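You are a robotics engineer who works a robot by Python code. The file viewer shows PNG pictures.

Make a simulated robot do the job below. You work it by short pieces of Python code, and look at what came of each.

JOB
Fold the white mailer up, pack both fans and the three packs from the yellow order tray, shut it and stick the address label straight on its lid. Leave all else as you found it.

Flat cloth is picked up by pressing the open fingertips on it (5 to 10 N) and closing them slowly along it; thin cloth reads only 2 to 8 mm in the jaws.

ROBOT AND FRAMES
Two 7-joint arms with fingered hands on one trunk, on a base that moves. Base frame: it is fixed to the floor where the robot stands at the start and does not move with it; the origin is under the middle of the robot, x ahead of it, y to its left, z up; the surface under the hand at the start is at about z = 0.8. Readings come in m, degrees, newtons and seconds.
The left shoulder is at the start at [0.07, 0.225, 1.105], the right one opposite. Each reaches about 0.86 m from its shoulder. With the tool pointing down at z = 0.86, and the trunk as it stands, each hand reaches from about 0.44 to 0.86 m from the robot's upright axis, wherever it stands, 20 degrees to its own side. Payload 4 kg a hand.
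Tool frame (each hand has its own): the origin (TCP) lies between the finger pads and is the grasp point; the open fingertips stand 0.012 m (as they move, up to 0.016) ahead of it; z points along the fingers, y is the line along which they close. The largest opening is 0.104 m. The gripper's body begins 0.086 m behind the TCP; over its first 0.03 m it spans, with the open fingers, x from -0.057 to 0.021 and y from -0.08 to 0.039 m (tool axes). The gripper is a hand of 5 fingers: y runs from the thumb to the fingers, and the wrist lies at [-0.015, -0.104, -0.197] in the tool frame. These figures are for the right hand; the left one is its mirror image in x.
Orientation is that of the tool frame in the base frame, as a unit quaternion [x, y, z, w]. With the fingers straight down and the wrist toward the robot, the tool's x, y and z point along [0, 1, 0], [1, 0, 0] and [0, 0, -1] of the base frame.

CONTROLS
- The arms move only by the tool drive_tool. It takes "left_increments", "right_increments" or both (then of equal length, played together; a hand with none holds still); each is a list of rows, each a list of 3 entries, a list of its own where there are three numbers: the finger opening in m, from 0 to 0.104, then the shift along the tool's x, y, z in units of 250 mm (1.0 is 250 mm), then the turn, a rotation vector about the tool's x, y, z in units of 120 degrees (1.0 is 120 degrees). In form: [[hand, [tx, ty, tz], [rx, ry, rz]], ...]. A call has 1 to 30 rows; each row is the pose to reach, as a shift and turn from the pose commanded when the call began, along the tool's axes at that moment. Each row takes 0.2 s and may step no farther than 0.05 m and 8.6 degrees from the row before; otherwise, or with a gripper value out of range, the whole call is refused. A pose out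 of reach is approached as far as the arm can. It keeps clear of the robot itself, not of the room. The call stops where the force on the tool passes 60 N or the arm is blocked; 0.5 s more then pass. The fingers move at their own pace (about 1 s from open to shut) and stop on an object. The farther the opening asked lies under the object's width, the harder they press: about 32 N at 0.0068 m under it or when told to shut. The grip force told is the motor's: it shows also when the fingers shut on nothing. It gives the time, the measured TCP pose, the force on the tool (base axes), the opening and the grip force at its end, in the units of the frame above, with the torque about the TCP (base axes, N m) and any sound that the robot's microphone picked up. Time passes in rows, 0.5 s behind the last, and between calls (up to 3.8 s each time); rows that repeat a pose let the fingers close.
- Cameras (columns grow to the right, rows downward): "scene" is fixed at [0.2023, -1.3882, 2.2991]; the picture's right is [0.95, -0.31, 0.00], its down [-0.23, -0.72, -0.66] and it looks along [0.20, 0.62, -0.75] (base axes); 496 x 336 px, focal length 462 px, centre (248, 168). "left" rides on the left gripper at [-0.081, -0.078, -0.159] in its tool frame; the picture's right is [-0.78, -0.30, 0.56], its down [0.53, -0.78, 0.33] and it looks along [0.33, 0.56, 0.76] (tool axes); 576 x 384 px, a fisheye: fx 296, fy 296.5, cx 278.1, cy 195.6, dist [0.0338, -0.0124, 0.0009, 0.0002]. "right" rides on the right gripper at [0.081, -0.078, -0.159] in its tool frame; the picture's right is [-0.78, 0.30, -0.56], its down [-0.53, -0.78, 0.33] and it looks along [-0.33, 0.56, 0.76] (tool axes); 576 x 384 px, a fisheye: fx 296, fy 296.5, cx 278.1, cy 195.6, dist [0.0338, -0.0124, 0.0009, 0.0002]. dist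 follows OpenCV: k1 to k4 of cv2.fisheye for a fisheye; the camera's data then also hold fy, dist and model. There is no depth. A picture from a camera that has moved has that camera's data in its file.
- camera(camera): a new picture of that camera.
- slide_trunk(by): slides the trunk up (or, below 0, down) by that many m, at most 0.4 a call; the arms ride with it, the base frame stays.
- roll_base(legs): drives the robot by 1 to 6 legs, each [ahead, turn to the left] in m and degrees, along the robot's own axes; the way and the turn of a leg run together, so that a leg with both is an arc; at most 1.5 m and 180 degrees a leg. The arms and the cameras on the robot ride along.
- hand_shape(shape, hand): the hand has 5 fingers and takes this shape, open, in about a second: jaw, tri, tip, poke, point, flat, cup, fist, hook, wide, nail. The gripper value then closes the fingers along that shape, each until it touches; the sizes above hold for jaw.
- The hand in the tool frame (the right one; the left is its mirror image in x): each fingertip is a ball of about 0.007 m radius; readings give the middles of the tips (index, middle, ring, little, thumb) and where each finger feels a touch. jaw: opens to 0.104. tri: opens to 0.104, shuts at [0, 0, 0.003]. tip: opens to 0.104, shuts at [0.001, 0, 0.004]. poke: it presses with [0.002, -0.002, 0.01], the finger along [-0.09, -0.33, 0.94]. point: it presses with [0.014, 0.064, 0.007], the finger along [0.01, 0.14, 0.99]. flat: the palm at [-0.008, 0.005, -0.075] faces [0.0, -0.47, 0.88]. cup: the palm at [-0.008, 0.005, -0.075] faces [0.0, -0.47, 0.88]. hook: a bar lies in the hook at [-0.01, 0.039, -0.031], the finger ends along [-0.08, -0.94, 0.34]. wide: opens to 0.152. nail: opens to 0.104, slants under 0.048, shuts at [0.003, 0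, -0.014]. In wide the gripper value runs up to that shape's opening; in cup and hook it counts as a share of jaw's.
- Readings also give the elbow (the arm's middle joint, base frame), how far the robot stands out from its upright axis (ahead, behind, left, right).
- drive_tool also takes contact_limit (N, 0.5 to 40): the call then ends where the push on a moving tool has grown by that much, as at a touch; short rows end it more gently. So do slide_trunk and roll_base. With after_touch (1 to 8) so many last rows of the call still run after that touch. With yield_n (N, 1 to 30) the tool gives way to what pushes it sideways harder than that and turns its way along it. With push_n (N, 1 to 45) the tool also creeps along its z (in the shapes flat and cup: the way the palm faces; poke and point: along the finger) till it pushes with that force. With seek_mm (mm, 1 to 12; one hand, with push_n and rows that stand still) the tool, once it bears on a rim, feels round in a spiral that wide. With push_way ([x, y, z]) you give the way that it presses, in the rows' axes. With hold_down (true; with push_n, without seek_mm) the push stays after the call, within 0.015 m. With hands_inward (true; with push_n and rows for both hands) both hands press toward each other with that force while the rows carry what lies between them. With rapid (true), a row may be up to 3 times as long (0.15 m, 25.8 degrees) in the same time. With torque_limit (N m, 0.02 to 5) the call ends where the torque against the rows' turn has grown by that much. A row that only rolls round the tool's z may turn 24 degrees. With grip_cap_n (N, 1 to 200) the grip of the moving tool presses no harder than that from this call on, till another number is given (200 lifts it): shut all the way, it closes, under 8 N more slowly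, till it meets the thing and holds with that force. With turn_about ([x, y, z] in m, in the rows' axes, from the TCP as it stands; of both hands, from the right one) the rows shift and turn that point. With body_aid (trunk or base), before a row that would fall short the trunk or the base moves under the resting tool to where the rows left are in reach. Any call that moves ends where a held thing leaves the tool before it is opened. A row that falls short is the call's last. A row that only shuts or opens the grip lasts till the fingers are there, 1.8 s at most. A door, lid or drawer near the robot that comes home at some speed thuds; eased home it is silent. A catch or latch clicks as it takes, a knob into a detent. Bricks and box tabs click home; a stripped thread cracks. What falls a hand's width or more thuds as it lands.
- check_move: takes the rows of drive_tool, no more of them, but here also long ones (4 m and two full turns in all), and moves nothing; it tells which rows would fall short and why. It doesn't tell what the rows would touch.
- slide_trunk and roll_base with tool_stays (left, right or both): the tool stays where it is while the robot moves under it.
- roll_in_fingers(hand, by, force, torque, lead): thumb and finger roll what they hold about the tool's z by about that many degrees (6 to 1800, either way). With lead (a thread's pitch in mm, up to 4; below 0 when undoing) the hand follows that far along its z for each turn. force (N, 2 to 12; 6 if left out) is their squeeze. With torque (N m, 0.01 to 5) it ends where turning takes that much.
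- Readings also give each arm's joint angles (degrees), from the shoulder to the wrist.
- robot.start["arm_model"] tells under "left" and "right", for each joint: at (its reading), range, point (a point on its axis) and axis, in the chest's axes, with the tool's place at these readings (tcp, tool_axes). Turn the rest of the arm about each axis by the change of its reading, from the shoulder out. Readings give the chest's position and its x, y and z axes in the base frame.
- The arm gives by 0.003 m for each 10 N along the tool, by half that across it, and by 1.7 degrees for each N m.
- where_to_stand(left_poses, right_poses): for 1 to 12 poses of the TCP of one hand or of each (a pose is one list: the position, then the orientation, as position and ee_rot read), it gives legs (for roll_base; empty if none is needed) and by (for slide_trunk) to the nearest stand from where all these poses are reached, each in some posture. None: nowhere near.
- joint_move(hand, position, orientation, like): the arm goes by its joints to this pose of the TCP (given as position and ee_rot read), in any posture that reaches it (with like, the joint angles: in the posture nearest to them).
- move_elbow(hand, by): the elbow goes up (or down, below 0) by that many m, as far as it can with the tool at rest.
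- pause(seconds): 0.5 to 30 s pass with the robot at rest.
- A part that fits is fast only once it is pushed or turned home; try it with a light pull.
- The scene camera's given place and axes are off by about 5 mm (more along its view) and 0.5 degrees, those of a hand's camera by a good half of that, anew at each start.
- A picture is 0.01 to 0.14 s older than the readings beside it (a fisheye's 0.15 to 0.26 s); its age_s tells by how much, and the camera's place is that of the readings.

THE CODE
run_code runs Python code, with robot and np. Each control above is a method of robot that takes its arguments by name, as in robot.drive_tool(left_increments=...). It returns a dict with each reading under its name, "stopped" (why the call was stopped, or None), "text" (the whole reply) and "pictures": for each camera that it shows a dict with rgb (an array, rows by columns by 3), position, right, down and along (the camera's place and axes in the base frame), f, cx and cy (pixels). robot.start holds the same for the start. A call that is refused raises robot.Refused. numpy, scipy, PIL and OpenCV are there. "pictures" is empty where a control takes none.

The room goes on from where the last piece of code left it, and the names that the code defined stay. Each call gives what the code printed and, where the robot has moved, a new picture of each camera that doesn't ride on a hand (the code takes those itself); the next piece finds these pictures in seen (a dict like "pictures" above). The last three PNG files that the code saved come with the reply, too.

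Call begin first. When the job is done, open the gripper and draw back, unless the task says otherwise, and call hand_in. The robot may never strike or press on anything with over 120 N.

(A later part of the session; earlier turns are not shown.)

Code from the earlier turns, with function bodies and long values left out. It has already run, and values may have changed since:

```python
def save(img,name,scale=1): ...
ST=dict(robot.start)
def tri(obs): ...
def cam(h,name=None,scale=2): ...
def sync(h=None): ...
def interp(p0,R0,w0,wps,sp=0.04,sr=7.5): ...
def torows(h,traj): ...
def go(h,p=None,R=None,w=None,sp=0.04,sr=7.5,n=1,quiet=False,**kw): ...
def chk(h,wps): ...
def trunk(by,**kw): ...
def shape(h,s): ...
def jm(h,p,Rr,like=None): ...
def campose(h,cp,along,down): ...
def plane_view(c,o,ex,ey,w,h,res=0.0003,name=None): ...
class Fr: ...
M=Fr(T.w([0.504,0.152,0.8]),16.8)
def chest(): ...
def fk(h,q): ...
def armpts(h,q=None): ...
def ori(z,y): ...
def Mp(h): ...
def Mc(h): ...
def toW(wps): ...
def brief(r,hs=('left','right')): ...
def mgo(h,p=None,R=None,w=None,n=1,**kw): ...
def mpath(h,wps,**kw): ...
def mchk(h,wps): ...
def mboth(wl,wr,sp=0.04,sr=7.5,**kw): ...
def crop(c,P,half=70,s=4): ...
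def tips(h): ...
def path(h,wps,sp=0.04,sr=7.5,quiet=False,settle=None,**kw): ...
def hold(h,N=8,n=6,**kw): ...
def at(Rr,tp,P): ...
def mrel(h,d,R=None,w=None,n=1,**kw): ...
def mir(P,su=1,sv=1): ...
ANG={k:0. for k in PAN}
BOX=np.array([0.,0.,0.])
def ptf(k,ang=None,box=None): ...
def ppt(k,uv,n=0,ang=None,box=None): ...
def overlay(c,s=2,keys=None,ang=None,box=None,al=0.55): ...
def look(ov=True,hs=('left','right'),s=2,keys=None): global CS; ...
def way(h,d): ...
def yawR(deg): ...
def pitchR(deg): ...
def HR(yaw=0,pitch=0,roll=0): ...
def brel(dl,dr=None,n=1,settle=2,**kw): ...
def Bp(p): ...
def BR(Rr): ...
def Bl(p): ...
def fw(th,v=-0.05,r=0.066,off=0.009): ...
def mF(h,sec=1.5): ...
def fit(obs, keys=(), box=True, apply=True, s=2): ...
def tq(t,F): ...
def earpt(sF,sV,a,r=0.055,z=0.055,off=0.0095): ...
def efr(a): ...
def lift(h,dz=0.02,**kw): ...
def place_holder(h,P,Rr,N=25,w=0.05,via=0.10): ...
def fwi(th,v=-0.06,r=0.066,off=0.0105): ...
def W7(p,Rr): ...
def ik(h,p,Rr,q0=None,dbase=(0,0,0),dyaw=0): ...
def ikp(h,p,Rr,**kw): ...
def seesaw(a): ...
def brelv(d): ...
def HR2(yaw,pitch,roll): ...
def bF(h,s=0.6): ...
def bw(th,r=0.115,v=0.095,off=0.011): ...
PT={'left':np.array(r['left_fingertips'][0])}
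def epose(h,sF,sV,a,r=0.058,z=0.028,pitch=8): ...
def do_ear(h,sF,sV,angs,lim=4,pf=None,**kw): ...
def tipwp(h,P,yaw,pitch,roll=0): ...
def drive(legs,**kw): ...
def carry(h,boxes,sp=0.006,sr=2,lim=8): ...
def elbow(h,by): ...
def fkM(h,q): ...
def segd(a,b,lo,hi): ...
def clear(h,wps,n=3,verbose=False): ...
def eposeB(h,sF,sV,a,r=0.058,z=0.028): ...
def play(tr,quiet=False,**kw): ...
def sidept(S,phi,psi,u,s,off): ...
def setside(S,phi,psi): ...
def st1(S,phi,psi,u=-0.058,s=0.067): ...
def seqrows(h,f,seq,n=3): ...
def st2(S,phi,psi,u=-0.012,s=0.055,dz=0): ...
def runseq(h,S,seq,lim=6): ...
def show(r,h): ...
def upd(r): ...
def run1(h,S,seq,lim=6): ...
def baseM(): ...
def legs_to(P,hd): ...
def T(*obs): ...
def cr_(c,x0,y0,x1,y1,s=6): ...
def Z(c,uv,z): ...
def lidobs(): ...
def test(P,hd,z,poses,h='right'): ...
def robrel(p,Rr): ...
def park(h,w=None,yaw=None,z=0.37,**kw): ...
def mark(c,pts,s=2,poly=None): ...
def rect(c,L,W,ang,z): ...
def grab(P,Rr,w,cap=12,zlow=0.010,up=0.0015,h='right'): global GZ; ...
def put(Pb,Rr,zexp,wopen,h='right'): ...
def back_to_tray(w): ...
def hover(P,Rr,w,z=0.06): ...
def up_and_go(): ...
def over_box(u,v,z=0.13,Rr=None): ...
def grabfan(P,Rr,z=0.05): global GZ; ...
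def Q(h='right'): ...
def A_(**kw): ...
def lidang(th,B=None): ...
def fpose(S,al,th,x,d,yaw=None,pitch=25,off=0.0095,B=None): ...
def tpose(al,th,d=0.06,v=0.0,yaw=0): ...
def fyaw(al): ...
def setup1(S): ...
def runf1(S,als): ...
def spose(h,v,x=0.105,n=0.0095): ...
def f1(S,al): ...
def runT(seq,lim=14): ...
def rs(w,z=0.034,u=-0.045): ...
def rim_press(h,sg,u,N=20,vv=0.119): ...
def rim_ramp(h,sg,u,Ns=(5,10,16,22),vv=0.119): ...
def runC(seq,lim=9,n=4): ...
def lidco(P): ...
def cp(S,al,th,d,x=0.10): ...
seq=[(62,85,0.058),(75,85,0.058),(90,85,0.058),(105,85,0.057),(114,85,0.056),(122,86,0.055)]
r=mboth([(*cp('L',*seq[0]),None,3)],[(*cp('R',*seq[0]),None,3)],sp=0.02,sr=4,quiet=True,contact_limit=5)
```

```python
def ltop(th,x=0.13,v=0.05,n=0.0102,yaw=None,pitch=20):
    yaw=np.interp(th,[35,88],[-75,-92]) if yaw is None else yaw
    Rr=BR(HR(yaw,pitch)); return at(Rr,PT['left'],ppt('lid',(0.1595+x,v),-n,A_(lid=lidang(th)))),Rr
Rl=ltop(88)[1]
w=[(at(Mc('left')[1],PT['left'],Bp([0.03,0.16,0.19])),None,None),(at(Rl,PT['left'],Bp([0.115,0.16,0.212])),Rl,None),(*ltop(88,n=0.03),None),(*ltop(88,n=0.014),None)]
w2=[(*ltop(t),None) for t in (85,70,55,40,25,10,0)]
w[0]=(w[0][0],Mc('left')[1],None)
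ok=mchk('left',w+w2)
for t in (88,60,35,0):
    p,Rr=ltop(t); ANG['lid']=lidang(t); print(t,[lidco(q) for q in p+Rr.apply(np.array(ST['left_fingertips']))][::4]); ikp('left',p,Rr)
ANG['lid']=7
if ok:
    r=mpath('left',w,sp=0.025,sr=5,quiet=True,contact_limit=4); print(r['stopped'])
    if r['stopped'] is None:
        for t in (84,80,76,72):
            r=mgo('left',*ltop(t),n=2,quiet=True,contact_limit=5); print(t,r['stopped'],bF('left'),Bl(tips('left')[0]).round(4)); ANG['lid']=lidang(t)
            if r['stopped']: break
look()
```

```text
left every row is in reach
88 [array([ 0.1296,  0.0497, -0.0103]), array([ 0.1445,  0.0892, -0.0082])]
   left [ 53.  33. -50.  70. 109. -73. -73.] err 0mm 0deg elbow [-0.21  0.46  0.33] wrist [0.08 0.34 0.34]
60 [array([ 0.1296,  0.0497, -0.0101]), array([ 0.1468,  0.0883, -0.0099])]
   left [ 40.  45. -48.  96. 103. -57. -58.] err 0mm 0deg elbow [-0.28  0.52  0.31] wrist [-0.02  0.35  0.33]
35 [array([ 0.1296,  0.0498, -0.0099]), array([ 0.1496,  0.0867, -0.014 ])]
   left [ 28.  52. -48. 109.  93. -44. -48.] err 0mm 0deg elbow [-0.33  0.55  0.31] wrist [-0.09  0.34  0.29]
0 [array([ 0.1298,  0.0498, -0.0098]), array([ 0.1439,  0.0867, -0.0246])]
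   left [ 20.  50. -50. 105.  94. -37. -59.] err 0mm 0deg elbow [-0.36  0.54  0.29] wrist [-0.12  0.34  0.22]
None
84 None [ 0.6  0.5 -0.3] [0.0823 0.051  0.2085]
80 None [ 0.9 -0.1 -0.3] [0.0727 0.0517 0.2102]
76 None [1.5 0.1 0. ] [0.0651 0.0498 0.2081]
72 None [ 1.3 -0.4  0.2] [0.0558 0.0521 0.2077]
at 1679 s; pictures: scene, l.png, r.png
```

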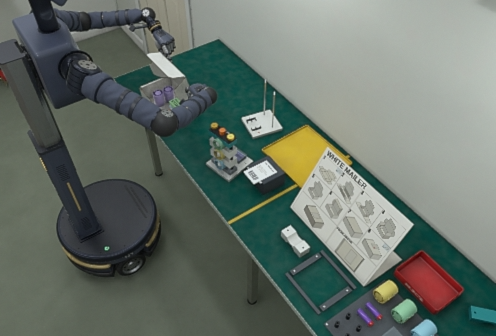

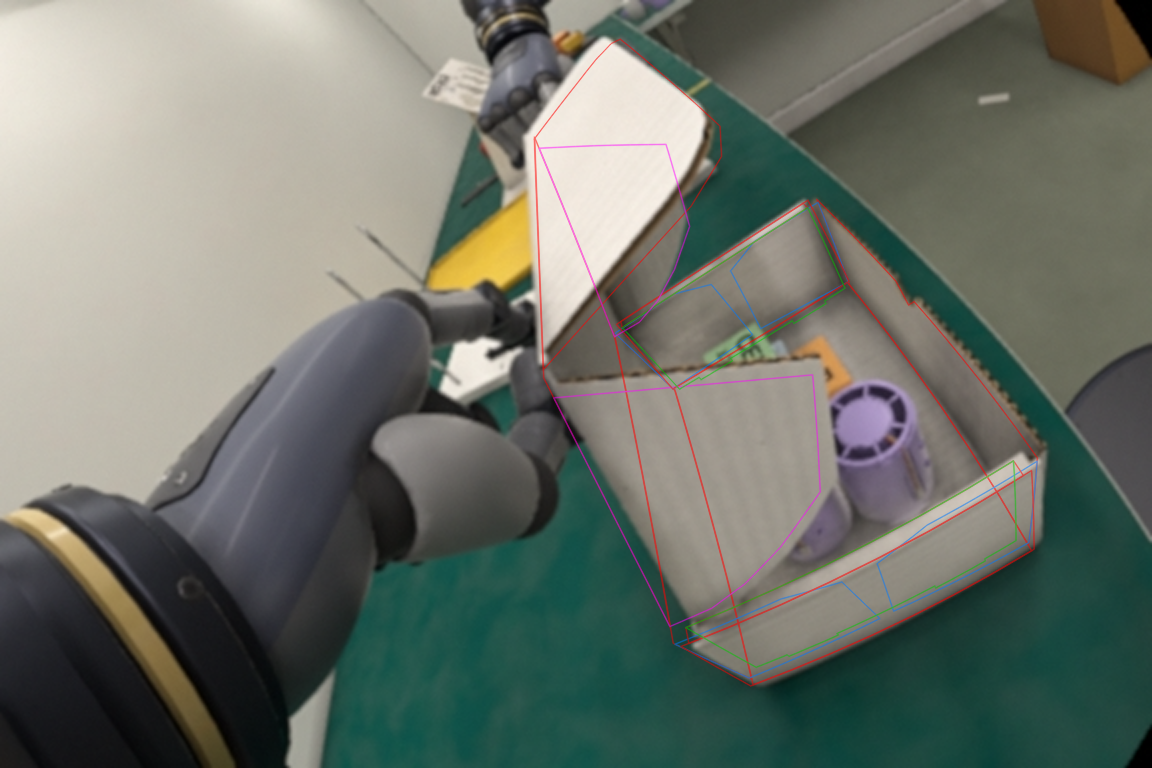

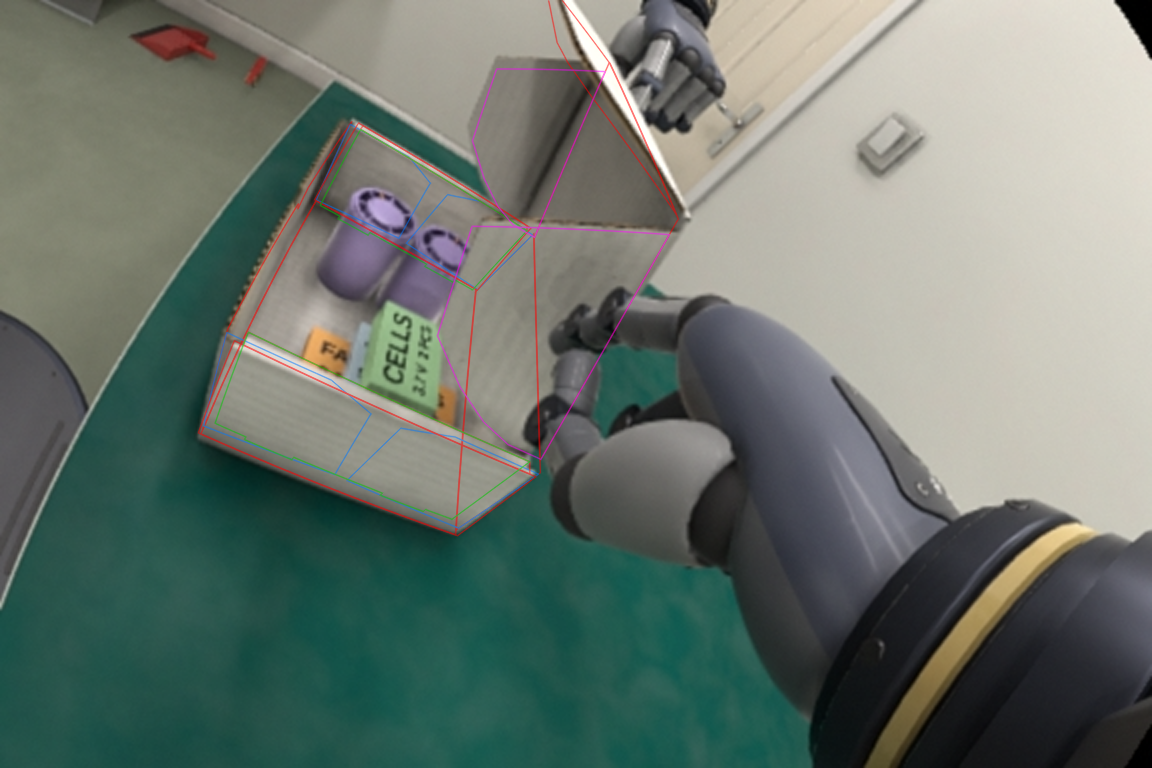

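```python
for t,yw in ((66,-96),(60,-95),(54,-92),(48,-88)):
    r=mgo('left',*ltop(t,yaw=yw),n=2,quiet=True,contact_limit=4); print(t,r['stopped'],bF('left'),Bl(tips('left')[0]).round(4),ST['left_touch']); ANG['lid']=lidang(t)
    if r['stopped']: break
look()
```

```text
66 None [1.9 0.2 1.2] [0.0441 0.0507 0.2042] [[-0.018, 0.066, 0.0036], None, None, None, None]
60 None [2.2 0.3 1.2] [0.0286 0.0505 0.1987] [[-0.0195, 0.0668, 0.0047], None, None, None, None]
54 None [ 1.7 -0.5  1.2] [0.0177 0.0503 0.1938] [[-0.0187, 0.0656, 0.0039], None, None, None, None]
48 None [ 1.5 -0.2  1.2] [0.0077 0.0532 0.184 ] [[-0.0179, 0.0588, 0.0039], None, None, None, [-0.0239, 0.0071, -0.0232]]
at 1685 s; pictures: scene, l.png, r.png
```

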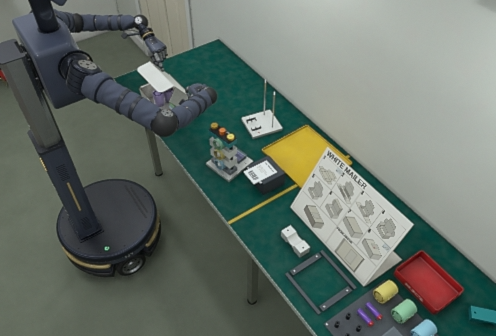

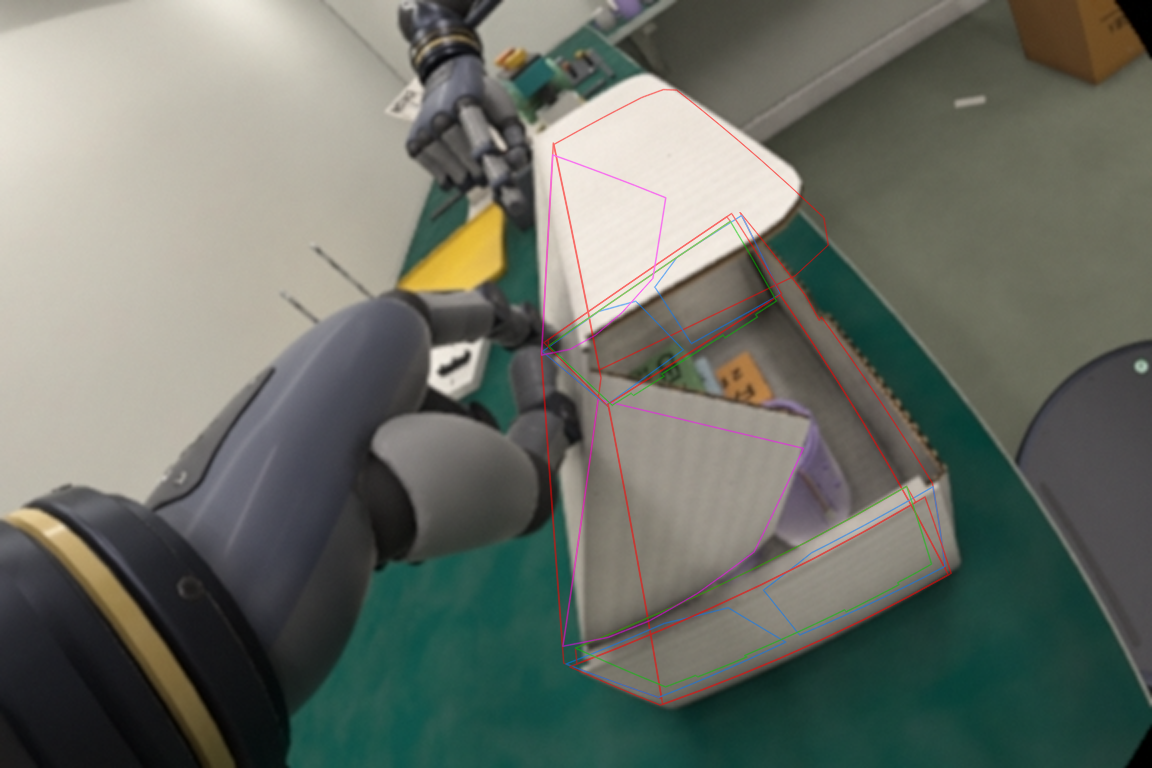

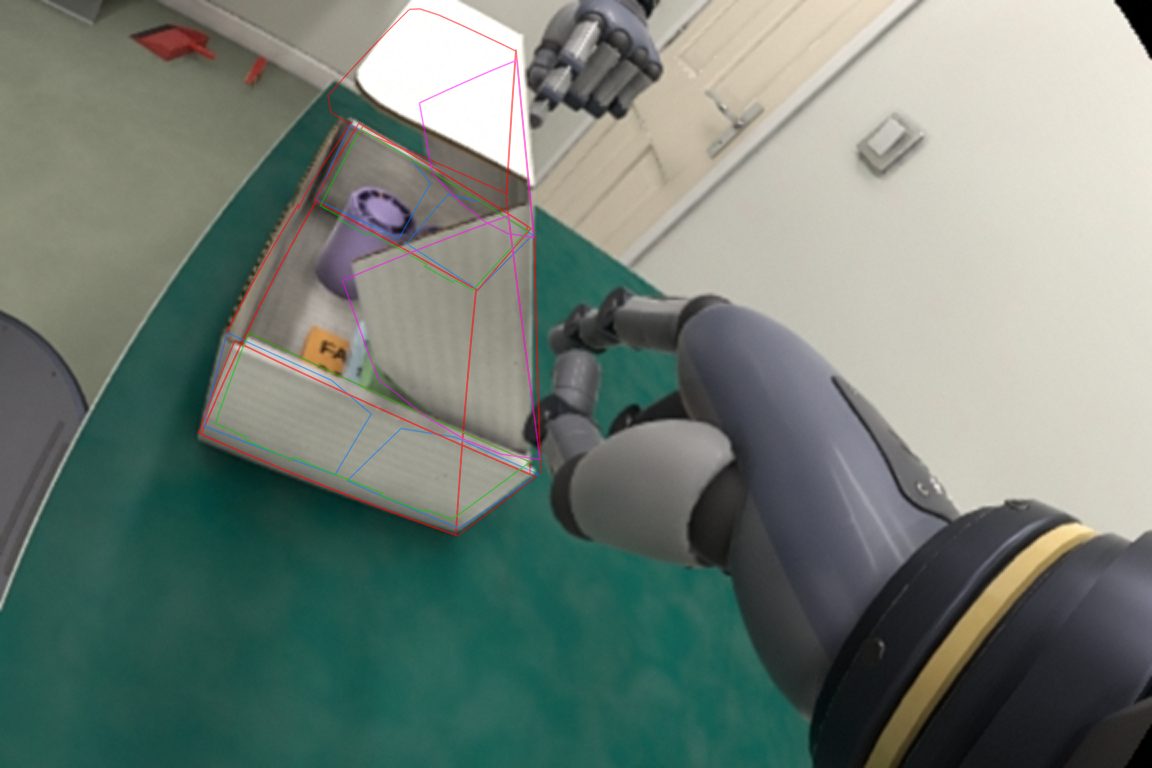

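```python
L,Rc=CS['left'],CS['right']
obs=[(L,'oL',(-0.082,0.124),(960,566)),(L,'oL',(0.082,0.124),(668,708)),(L,'oL',(0.082,0.204),(583,668)),(L,'fL',(0.286,0.1845),(812,415)),(L,'lid',(0.3165,0.1125),(582,345)),
(L,'lid',(0.3165,-0.1125),(541,131)),(L,'tuck',(0.3875,0.103),(801,194)),(L,'tuck',(0.3875,-0.103),(641,73)),(L,'F',(-0.1605,0.1205),(947,470)),(L,'F',(-0.1505,0),(820,318)),
(Rc,'oR',(-0.082,-0.124),(199,436)),(Rc,'oR',(0.082,-0.124),(457,534)),(Rc,'fR',(0.286,-0.1845),(353,263)),(Rc,'lid',(0.3165,-0.1125),(533,185)),(Rc,'lid',(0.3165,0.1125),(522,35)),(Rc,'tuck',(0.3875,-0.103),(358,88)),(Rc,'F',(-0.1605,0.1205),(345,120))]
fit(obs,keys=('fL','fR','lid','tuck','B','F'))
print('theta',180-ANG['B']-ANG['lid'], lidco(tips('left')[0]),lidco(tips('left')[4]))
for h in CS: save(overlay(CS[h]),h[0]+'.png')
```

```text
box [-0.0512  0.0711  1.8611] {'fL': np.float64(89.3), 'fR': np.float64(88.7), 'lid': np.float64(33.8), 'tuck': np.float64(59.0), 'B': np.float64(92.2), 'F': np.float64(84.9)} res [-1. -3.  2. -3. -3. -1.  1. -0. -1.  5. -6.  4.  6.  1. -0. -1. -4. -1.  1. -4. -0.  1.  2. -1. -4. -1.  1. -0.  1.  2.  1. -3. -2. -1.]
theta 53.962715020834445 [ 0.1223  0.053  -0.0074] [ 0.1376  0.0888 -0.0116]
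at 1685 s; pictures: l.png, r.png
```

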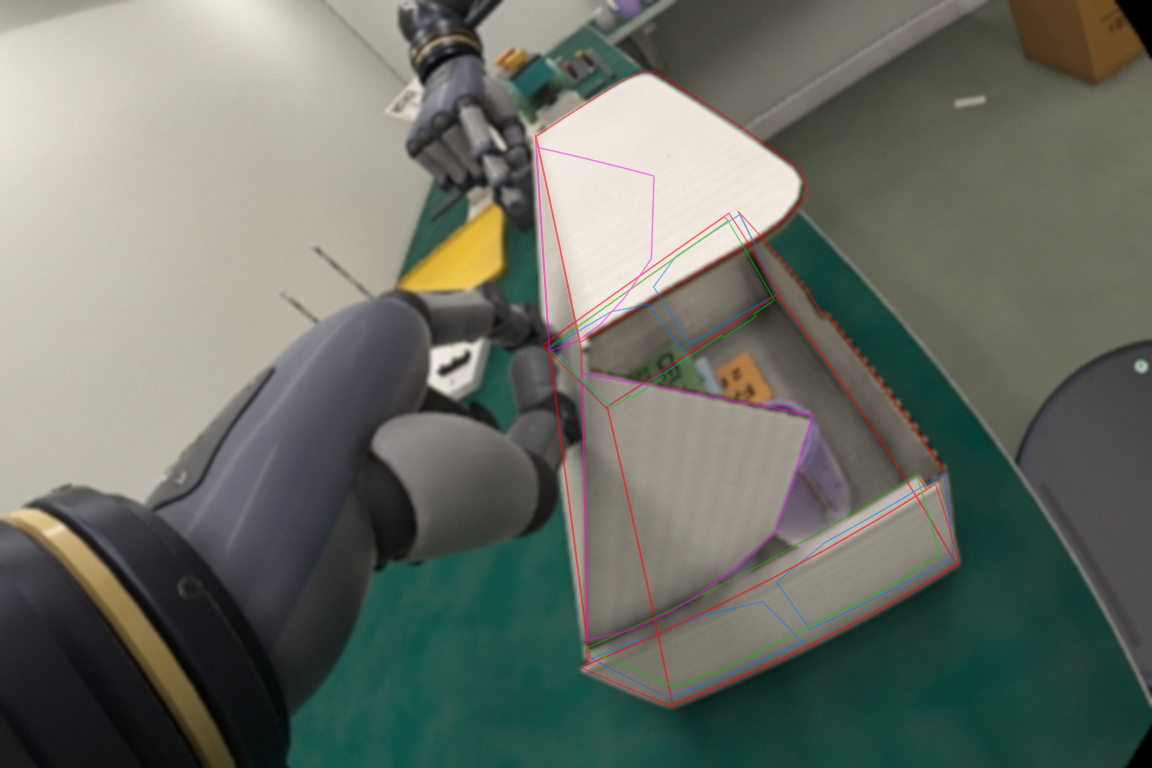

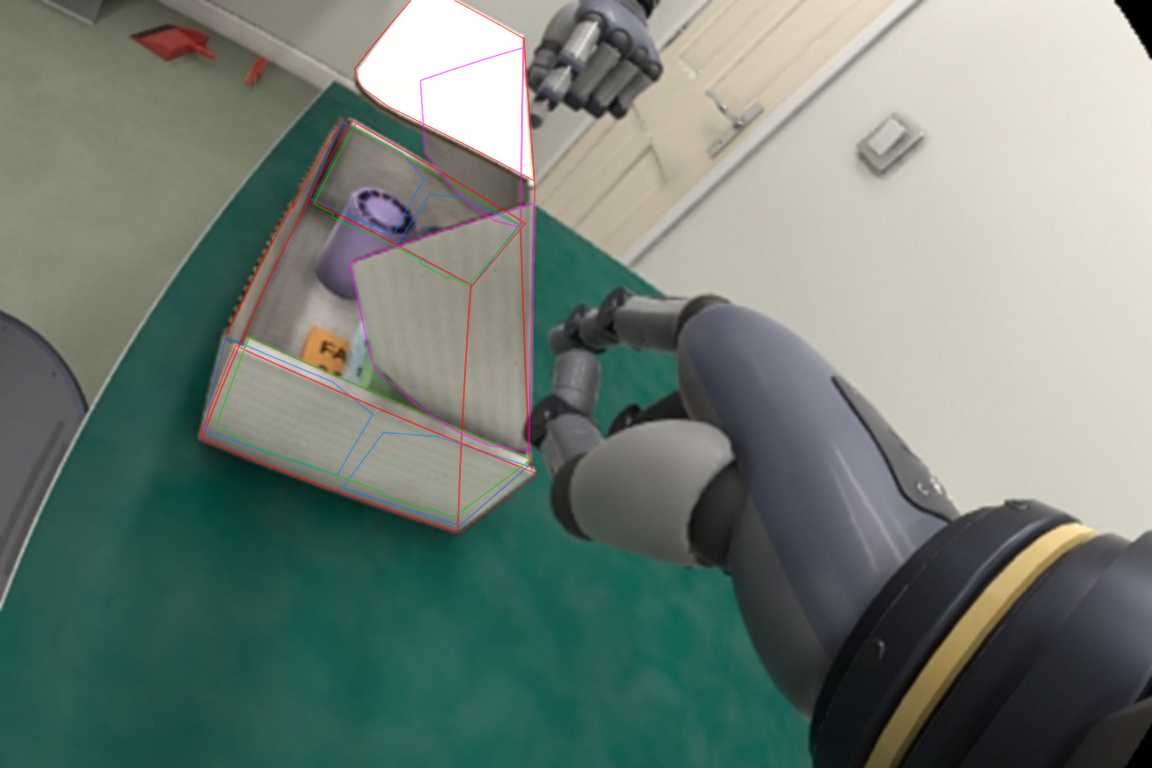

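```python
def ltop(th,x=0.122,v=0.05,n=0.0082,yaw=-85,pitch=10,B=None):
    B=ANG['B'] if B is None else B
    Rr=BR(HR(yaw,pitch)); return at(Rr,PT['left'],ppt('lid',(0.1595+x,v),-n,A_(lid=lidang(th,B),B=B))),Rr
def rtuck(al,th,d=0.056,v=-0.012,n=0.0085,yaw=45,pitch=14,B=None):
    B=ANG['B'] if B is None else B
    Rr=BR(HR(yaw,pitch)); return at(Rr,PT['right'],ppt('tuck',(0.3165+d,v),-n,A_(lid=lidang(th,B),B=B,tuck=al))),Rr
TS=[(59,42,92),(68,41,91),(78,39,90),(88,36,89),(97,33,88),(101,30,88),(101,26,88),(100,23,88)]
for al,th,B in TS:
    a=A_(lid=lidang(th,B),B=B,tuck=al); p,Rr=rtuck(al,th,B=B)
    print((al,th),'tip',Bl(ppt('tuck',(0.3925,0),0,a)).round(4),'finger',Bl(p+Rr.apply(PT['right'])).round(4))
print('wall top',Bl(ppt('F',(-0.1605,0.05))))
for yw in (35,45,60,70):
    print(yw); q=None
    for s in (TS[0],TS[3],TS[-1]): q=ikp('right',*rtuck(s[0],s[1],yaw=yw,B=s[2]),q0=q)
for t in (42,23,0): ikp('left',*ltop(t))
```

```text
(59, 42) tip [-0.1116  0.      0.1636] finger [-0.095  -0.012   0.1776]
(68, 41) tip [-0.1071 -0.      0.1493] finger [-0.0931 -0.012   0.1659]
(78, 39) tip [-0.1006 -0.      0.1318] finger [-0.0904 -0.012   0.151 ]
(88, 36) tip [-0.0919  0.      0.1132] finger [-0.0863 -0.012   0.1342]
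(97, 33) tip [-0.0817 -0.      0.098 ] finger [-0.0806 -0.012   0.1197]
(101, 30) tip [-0.0775 -0.      0.0874] finger [-0.079  -0.012   0.1091]
(101, 26) tip [-0.0775 -0.      0.0762] finger [-0.0806 -0.012   0.0977]
(100, 23) tip [-0.0784 -0.      0.068 ] finger [-0.0821 -0.012   0.0894]
wall top [-0.0877  0.05    0.0815]
35
   right [ -2.  38. -42. 143.   9. -64.  24.] err 11mm 1deg elbow [-0.44 -0.35  0.23] wrist [-0.28 -0.09  0.32]
   right [ -5.  38. -43. 138.   4. -57.  24.] err 0mm 0deg elbow [-0.46 -0.35  0.22] wrist [-0.29 -0.09  0.29]
   right [ -8.  37. -44. 130.   1. -49.  24.] err 0mm 0deg elbow [-0.47 -0.34  0.22] wrist [-0.28 -0.09  0.24]
45
   right [  7.  48. -46. 143.  21. -57.  22.] err 0mm 0deg elbow [-0.4  -0.39  0.26] wrist [-0.27 -0.12  0.33]
   right [  4.  47. -48. 135.  18. -49.  20.] err 0mm 0deg elbow [-0.41 -0.38  0.26] wrist [-0.26 -0.12  0.29]
   right [  2.  45. -49. 128.  15. -42.  18.] err 0mm 0deg elbow [-0.42 -0.38  0.25] wrist [-0.25 -0.12  0.24]
60
   right [ 22.  56. -54. 136.  45. -44.   5.] err 0mm 0deg elbow [-0.36 -0.42  0.32] wrist [-0.22 -0.14  0.33]
   right [ 20.  54. -57. 129.  44. -39.   1.] err 0mm 0deg elbow [-0.37 -0.41  0.3 ] wrist [-0.21 -0.14  0.29]
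   right [ 18.  52. -60. 122.  43. -33.  -3.] err 0mm 0deg elbow [-0.37 -0.4   0.29] wrist [-0.21 -0.14  0.24]
70
   right [ 39.  59. -69. 130.  64. -37. -10.] err 0mm 0deg elbow [-0.32 -0.43  0.35] wrist [-0.18 -0.15  0.33]
   right [ 37.  57. -71. 123.  64. -32. -15.] err 0mm 0deg elbow [-0.32 -0.42  0.34] wrist [-0.17 -0.15  0.29]
   right [ 34.  54. -74. 116.  65. -27. -21.] err 0mm 0deg elbow [-0.32 -0.41  0.32] wrist [-0.17 -0.15  0.24]
   left [ 40.  48. -53. 105.  91. -58. -46.] err 0mm 0deg elbow [-0.28  0.53  0.32] wrist [-0.06  0.32  0.33]
   left [ 35.  49. -54. 107.  88. -54. -47.] err 0mm 0deg elbow [-0.3   0.54  0.31] wrist [-0.08  0.32  0.3 ]
   left [ 30.  48. -56. 104.  87. -49. -52.] err 0mm 0deg elbow [-0.32  0.53  0.3 ] wrist [-0.09  0.32  0.25]
at 1685 s; pictures: none, as the robot has not moved
```

```python
w=[(Mc('right')[0]+[0,-0.02,0.0],None,None),(Mc('right')[0]+[0,-0.035,0.03],None,None)]
if mchk('right',w) and clear('right',w)>0.02:
    mpath('right',w,sp=0.02,quiet=True)
    p0=tips('left')[0]
    r=drive([[-0.12,0]],tool_stays='left')
    print((tips('left')[0]-p0).round(4),Q('left'),Q('right'),Bl(tips('right')[0]).round(3))
    for yw in (20,30,40):
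        print(yw); q=None
        for s in (TS[0],TS[3],TS[-1]): q=ikp('right',*rtuck(s[0],s[1],yaw=yw,pitch=20,B=s[2]),q0=q)
look()
```

```text
right every row is in reach
right clearance {'tower': (np.float64(0.05), array([-0.02, -0.15,  0.16])), 'rod1': (np.float64(0.246), array([-0.02, -0.15,  0.16])), 'rod2': (np.float64(0.249), array([-0.02, -0.15,  0.16])), 'board': (np.float64(0.358), array([-0.02, -0.16,  0.19])), 'printer': (np.float64(0.239), array([-0.02, -0.15,  0.16]))}
t=1690.1 stopped=None
  left pM=[-0.0316  0.181   0.163 ] FM=[ 0.9 -0.9  0.4] MM=[-0.03  0.06  0.  ] w=0.0960 g=0.0 q=[ 53  28 -49  60 107 -71 -77]
  right pM=[-0.1386 -0.1634  0.1865] FM=[-0.7 -0.1  1.1] MM=[ 0.01 -0.   -0.02] w=0.0000 g=0.1 q=[ 64  66 -83  92 136 -50 -82]
  > left_touch: [[-0.0191, 0.0602, 0.003], -, -, -, [-0.0235, 0.0075, -0.0222]]
base in M [-0.6361  0.0732] -0.2
[-0.0006  0.0002 -0.0002] [ 53  28 -49  60 107 -71 -77] [ 64  66 -83  92 136 -50 -82] [-0.096 -0.17   0.206]
20
   right [  35.   42.  -80.  130.  163.   67. -107.] err 5mm 6deg elbow [-0.41 -0.36  0.29] wrist [-0.36 -0.05  0.29]
   right [ 47.  42. -95. 123. 163.  63. -95.] err 3mm 3deg elbow [-0.38 -0.36  0.32] wrist [-0.34 -0.06  0.25]
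   right [ 46.  40. -97. 115. 163.  59. -92.] err 0mm 0deg elbow [-0.37 -0.35  0.31] wrist [-0.33 -0.05  0.22]
30
   right [  99.   29. -146.  128.  163.   58.  -54.] err 2mm 2deg elbow [-0.27 -0.31  0.52] wrist [-0.32 -0.09  0.3 ]
   right [  93.   26. -146.  121.  163.   58.  -53.] err 0mm 0deg elbow [-0.26 -0.29  0.49] wrist [-0.31 -0.09  0.26]
   right [  86.   24. -146.  114.  158.   57.  -50.] err 0mm 0deg elbow [-0.26 -0.28  0.46] wrist [-0.31 -0.09  0.22]
40
   right [  95.   40. -138.  125.  163.   40.  -68.] err 0mm 0deg elbow [-0.3  -0.35  0.5 ] wrist [-0.29 -0.12  0.31]
   right [  87.   38. -136.  118.  157.   39.  -66.] err 0mm 0deg elbow [-0.3  -0.35  0.47] wrist [-0.28 -0.11  0.26]
   right [  80.   37. -134.  110.  150.   38.  -62.] err 0mm 0deg elbow [-0.3  -0.34  0.43] wrist [-0.28 -0.11  0.22]
at 1690 s; pictures: scene, l.png, r.png
```

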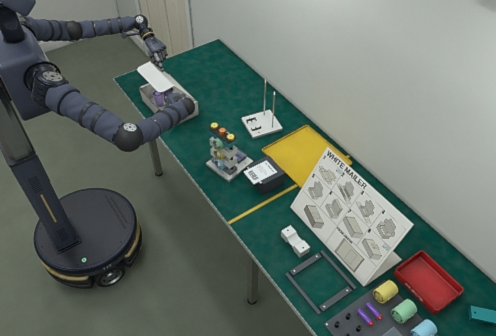

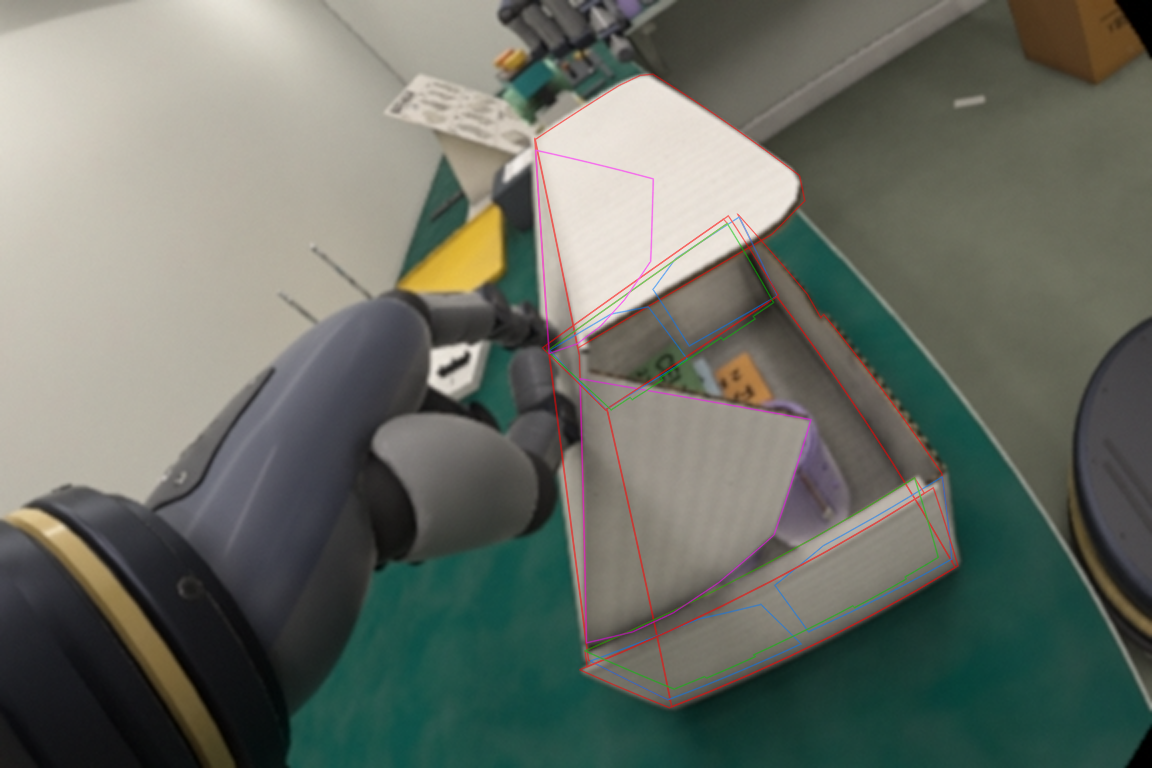

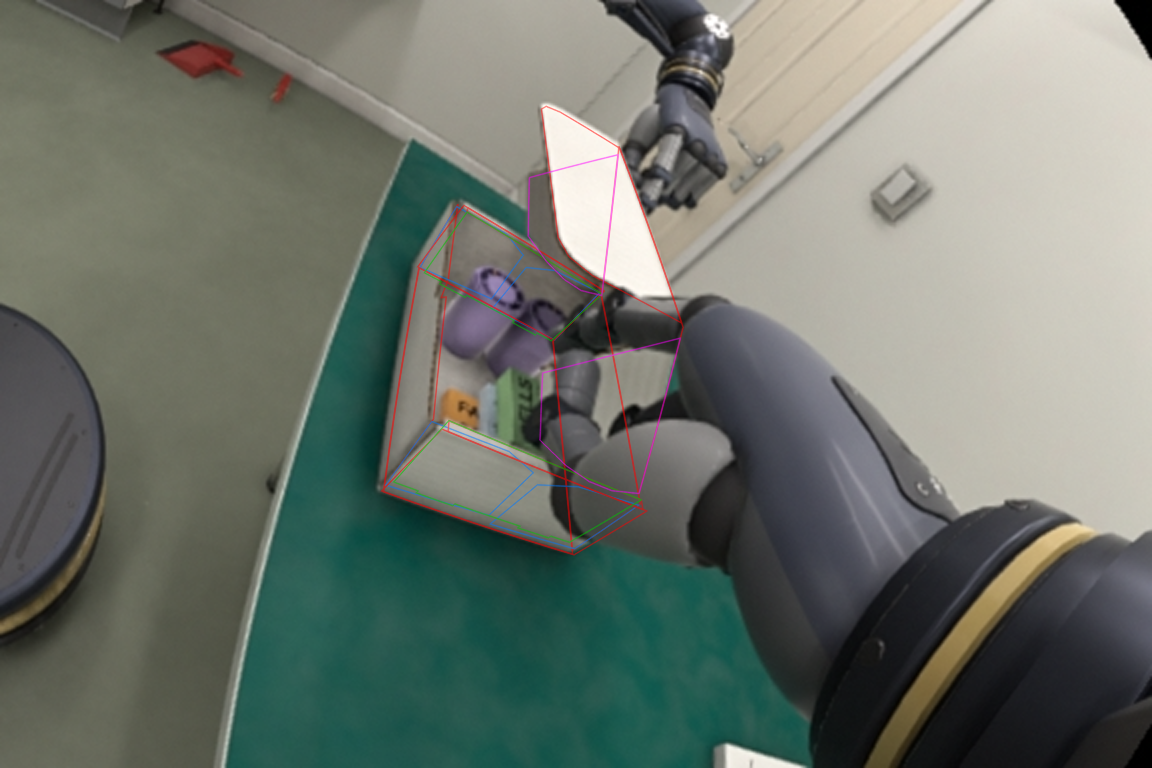

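```python
wl=[(*ltop(t),None) for t in (50,46,42)]
print(mchk('left',wl))
def rw(P,yaw,pitch): 
    Rr=BR(HR(yaw,pitch)); return (at(Rr,PT['right'],Bp(P)),Rr,None)
YW,PI=32,16
w=[rw([-0.11,-0.16,0.215],70,4),rw([-0.11,-0.09,0.215],45,4),rw([-0.10,-0.012,0.205],YW,PI)]
w2=[(*rtuck(al,th,yaw=YW,pitch=PI,B=B),None) for al,th,B in TS]
print(mchk('right',w+w2)); clear('right',w+w2)
q=None
for p,Rr,_ in interp(*Mc('right'),0,w+w2[-1:],0.06,10): q=ikp('right',p,Rr,q0=q)
```

```text
left every row is in reach
True
right every row is in reach
True
right clearance {'tower': (np.float64(0.118), array([-0.15, -0.16,  0.2 ])), 'rod1': (np.float64(0.379), array([-0.15, -0.16,  0.2 ])), 'rod2': (np.float64(0.382), array([-0.15, -0.16,  0.2 ])), 'board': (np.float64(0.436), array([-0.15, -0.16,  0.2 ])), 'printer': (np.float64(0.317), array([-0.15, -0.16,  0.2 ]))}
   right [ 70.  68. -86. 101. 123. -46. -64.] err 0mm 0deg elbow [-0.43 -0.45  0.45] wrist [-0.17 -0.3   0.37]
   right [ 75.  68. -89. 108. 109. -47. -46.] err 0mm 0deg elbow [-0.43 -0.45  0.46] wrist [-0.18 -0.27  0.4 ]
   right [ 76.  68. -91. 115.  95. -41. -25.] err 0mm 0deg elbow [-0.43 -0.45  0.46] wrist [-0.21 -0.24  0.4 ]
   right [ 74.  67. -90. 122.  77. -40.   0.] err 0mm 0deg elbow [-0.43 -0.45  0.45] wrist [-0.24 -0.21  0.4 ]
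   right [ 71.  64. -87. 127.  58. -45.  24.] err 0mm 0deg elbow [-0.41 -0.44  0.44] wrist [-0.26 -0.17  0.4 ]
   right [ 61.  58. -83. 131.  35. -49.  45.] err 0mm 0deg elbow [-0.4  -0.42  0.4 ] wrist [-0.29 -0.13  0.38]
   right [ 51.  49. -80. 132.  15. -57.  59.] err 0mm 0deg elbow [-0.39 -0.39  0.35] wrist [-0.31 -0.09  0.35]
   right [ 45.  47. -82. 124.   7. -50.  60.] err 0mm 0deg elbow [-0.4  -0.38  0.33] wrist [-0.3  -0.09  0.29]
   right [ 40.  44. -83. 114.  -0. -43.  62.] err 0mm 0deg elbow [-0.4  -0.37  0.3 ] wrist [-0.29 -0.09  0.23]
at 1690 s; pictures: scene
```

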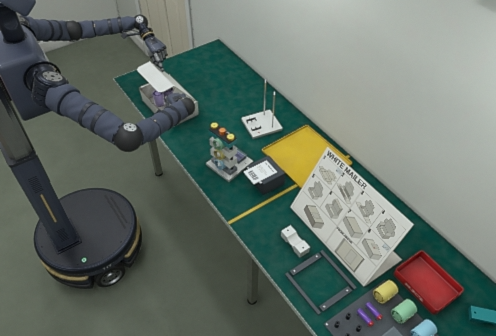

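```python
r=mpath('left',wl,sp=0.02,sr=4,quiet=True,contact_limit=4); print(r['stopped'],bF('left'),ST['left_touch']); ANG['lid']=lidang(42)
if r['stopped'] is None:
    r=mpath('right',w,sp=0.03,sr=6,quiet=True); print(r['stopped'],Q('right'),Bl(tips('right')).round(3))
look()
```

```text
None [ 1.9 -0.4  0.8] [[-0.0192, 0.0651, 0.0049], None, None, None, None]
None [ 60  50 -89 132  14 -56  65] [[-0.1   -0.013  0.208]
 [-0.157 -0.077  0.245]
 [-0.153 -0.091  0.249]
 [-0.148 -0.103  0.252]
 [-0.133 -0.03   0.226]]
at 1695 s; pictures: scene, l.png, r.png
```

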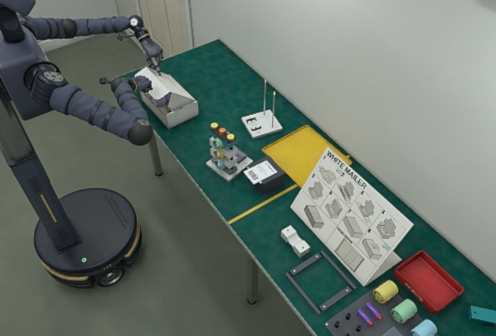

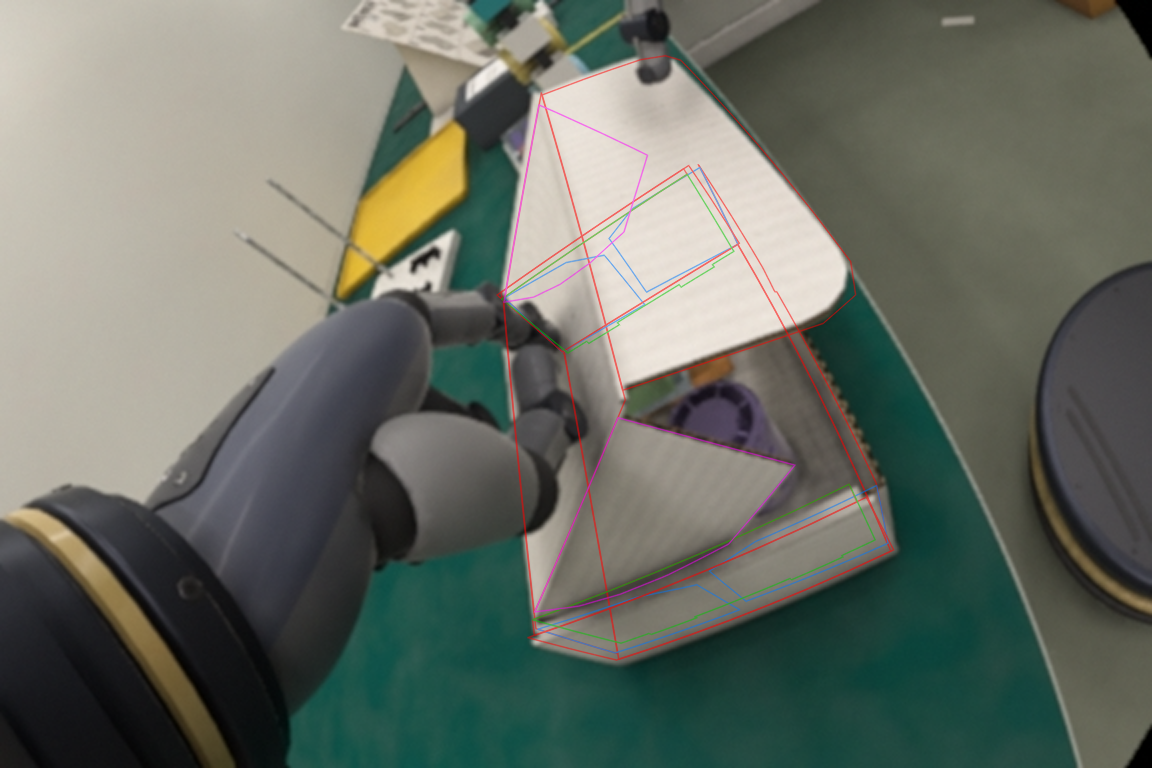

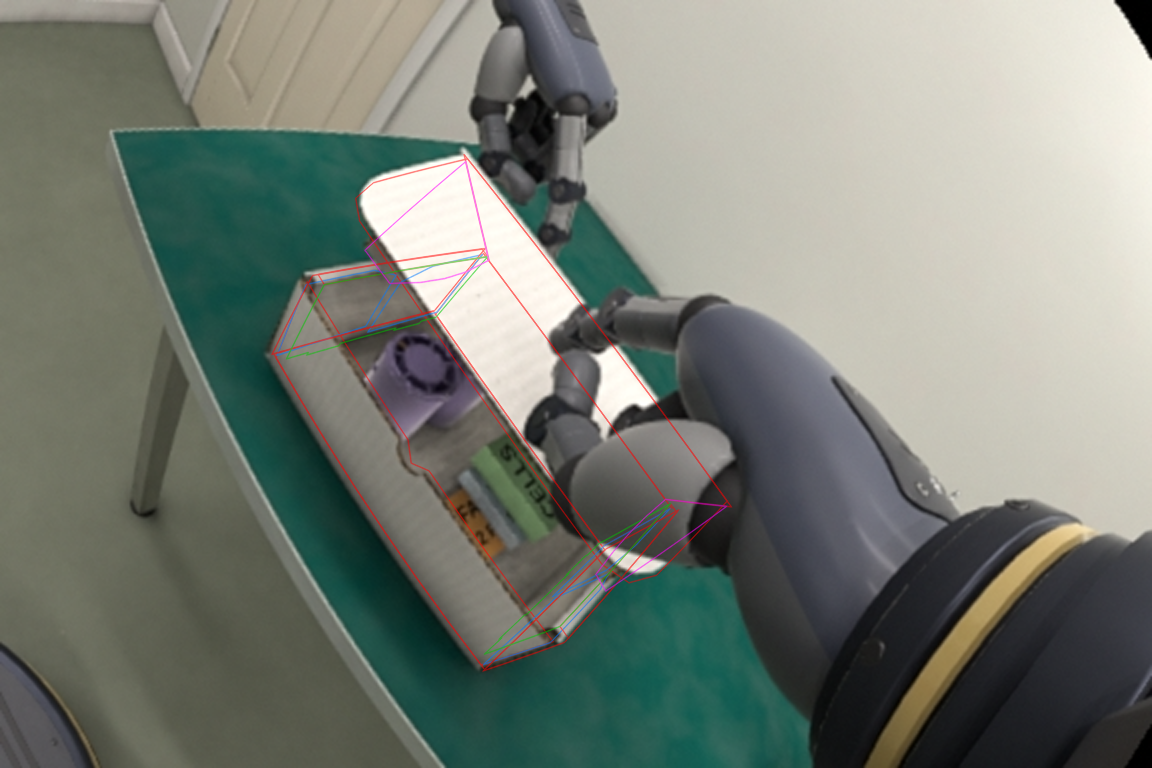

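```python
def runT(seq,lim=7,n=3):
    for a,b_ in zip(seq[:-1],seq[1:]):
        ss=[np.array(a)*(1-t)+np.array(b_)*t for t in np.linspace(0,1,n+1)[1:]]
        r=mboth([(*ltop(s[1],B=s[2]),None,1) for s in ss],[(*rtuck(s[0],s[1],v=-0.003,yaw=YW,pitch=PI,B=s[2]),None,1) for s in ss],sp=0.02,sr=4,quiet=True,contact_limit=lim)
        r2=upd(robot.pause(seconds=0.6))
        print(b_,r['stopped'],[yawR(-BOX[2]).apply(M.R.inv().apply(r2[h+'_mean force'] if h+'_mean force' in r2 else r2[h+'_force'])).round(1) for h in('left','right')],[Bl(tips(h)[0]).round(4) for h in ('left','right')],[[t is not None for t in ST[h+'_touch']] if ST[h+'_touch'] else None for h in('left','right')])
        ANG['tuck']=b_[0]; ANG['B']=b_[2]; ANG['lid']=lidang(b_[1])
        if r['stopped']: return False
    return True
r=mgo('right',*rtuck(54,42,v=-0.003,yaw=YW,pitch=PI),n=3,quiet=True,contact_limit=4); print(r['stopped'])
ok=runT([(54,42,92)]+TS[:4])
look()
```

```text
None
(59, 42, 92) None [array([ 0.2, -0.3,  0.4]), array([-0.1,  0.1,  0.7])] [array([-0.005 ,  0.0507,  0.168 ]), array([-0.0941, -0.0044,  0.1809])] [None, [True, False, False, False, False]]
(68, 41, 91) None [array([-0.1,  0.1, -0. ]), array([-0.5,  0.1,  1.5])] [array([-0.0066,  0.0507,  0.1676]), array([-0.0935, -0.0048,  0.1661])] [None, [True, False, False, False, False]]
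(78, 39, 90) None [array([-0.1,  0.3, -0. ]), array([-2.2, -0.2,  1.6])] [array([-0.0085,  0.0493,  0.1643]), array([-0.0904, -0.0034,  0.1522])] [None, [True, False, False, False, False]]
(88, 36, 89) None [array([0.1, 0.1, 0.4]), array([-2.9,  0.8,  2.2])] [array([-0.0114,  0.0502,  0.1599]), array([-0.0879, -0.0035,  0.135 ])] [None, [True, False, False, False, False]]
at 1704 s; pictures: scene, l.png, r.png
```

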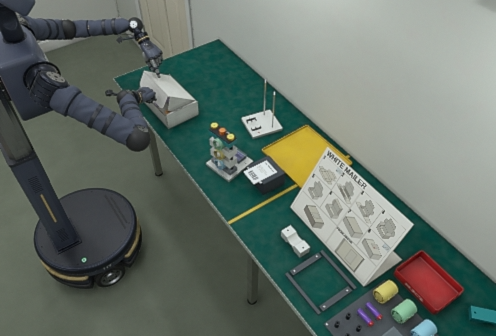

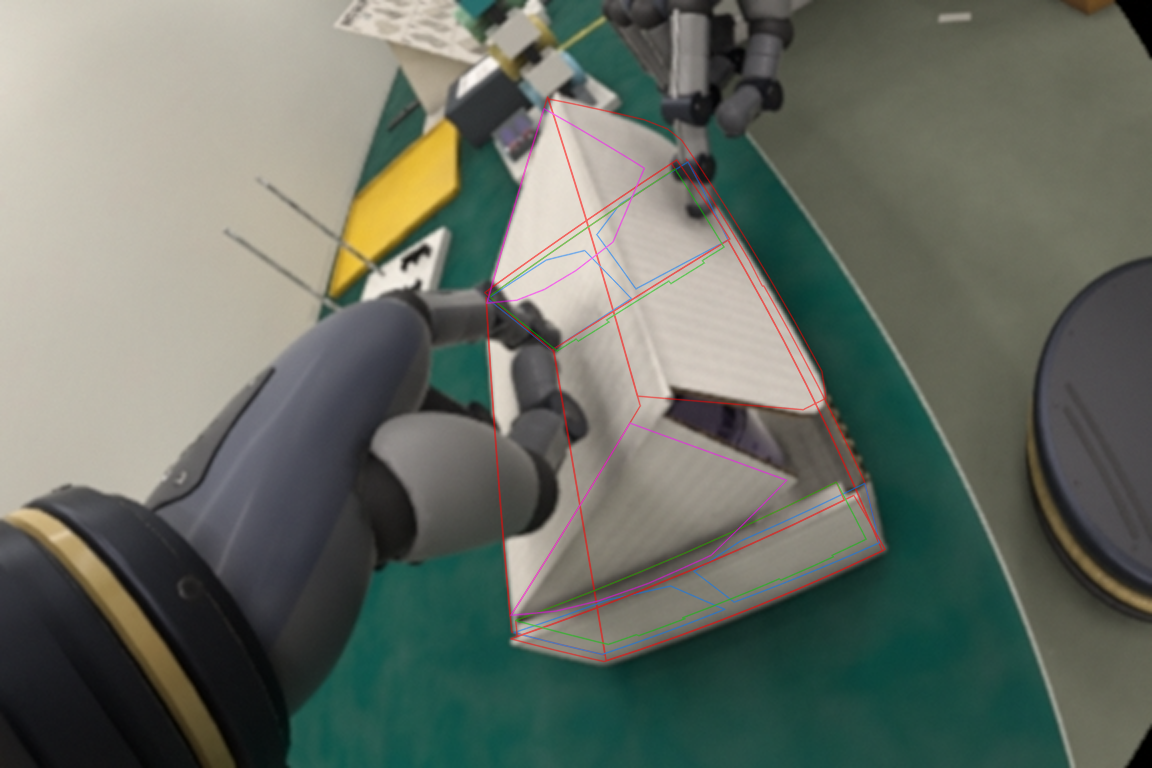

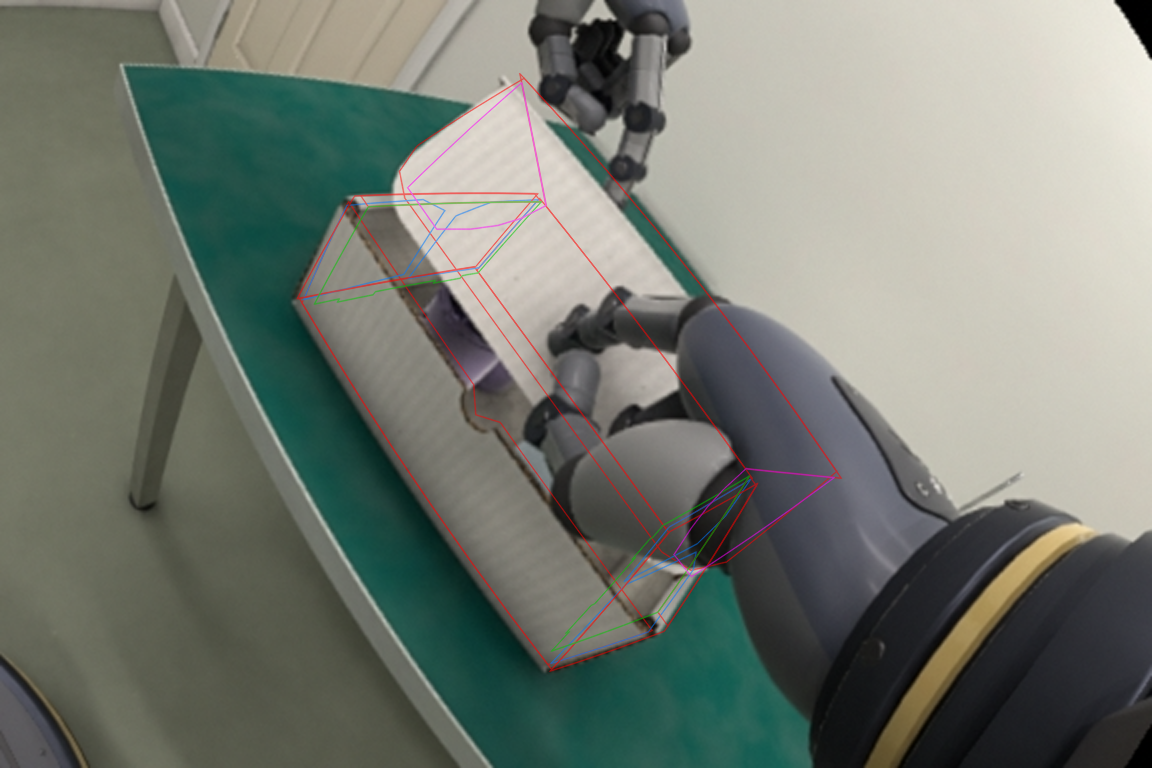

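```python
L,Rc=CS['left'],CS['right']
obs=[(L,'lid',(0.3165,0.1125),(666,409)),(L,'fL',(0.286,0.1845),(797,481)),(L,'tuck',(0.3875,0.103),(822,392)),(L,'lid',(0.3165,-0.1125),(554,98)),(L,'lid',(0.1595,0.1125),(515,617)),
(Rc,'lid',(0.3165,0.1125),(502,79)),(Rc,'tuck',(0.3875,0.103),(393,187))]
fit(obs,keys=('lid','tuck','B'),box=False)
print('theta',180-ANG['B']-ANG['lid'])
Rm,t=ptf('tuck'); print('finger on tuck',(Rm.T@(tips('right')[0]-t)-[0.3165,0,0]).round(4),'tip',Bl(ppt('tuck',(0.3925,0))).round(4),'left',lidco(tips('left')[0]))
for h in CS: save(overlay(CS[h]),h[0]+'.png')
```

```text
box [-0.0512  0.0711  1.8611] {'lid': np.float64(55.5), 'tuck': np.float64(89.9), 'B': np.float64(90.3)} res [-5. -5. -2.  0. 11. 13.  4. -2. -2. -2.  6. -1. -3. -5.]
theta 34.19799283339446
finger on tuck [ 0.0496 -0.0035 -0.0122] tip [-0.0927  0.      0.1063] left [ 0.1201  0.0502 -0.014 ]
at 1704 s; pictures: l.png, r.png
```

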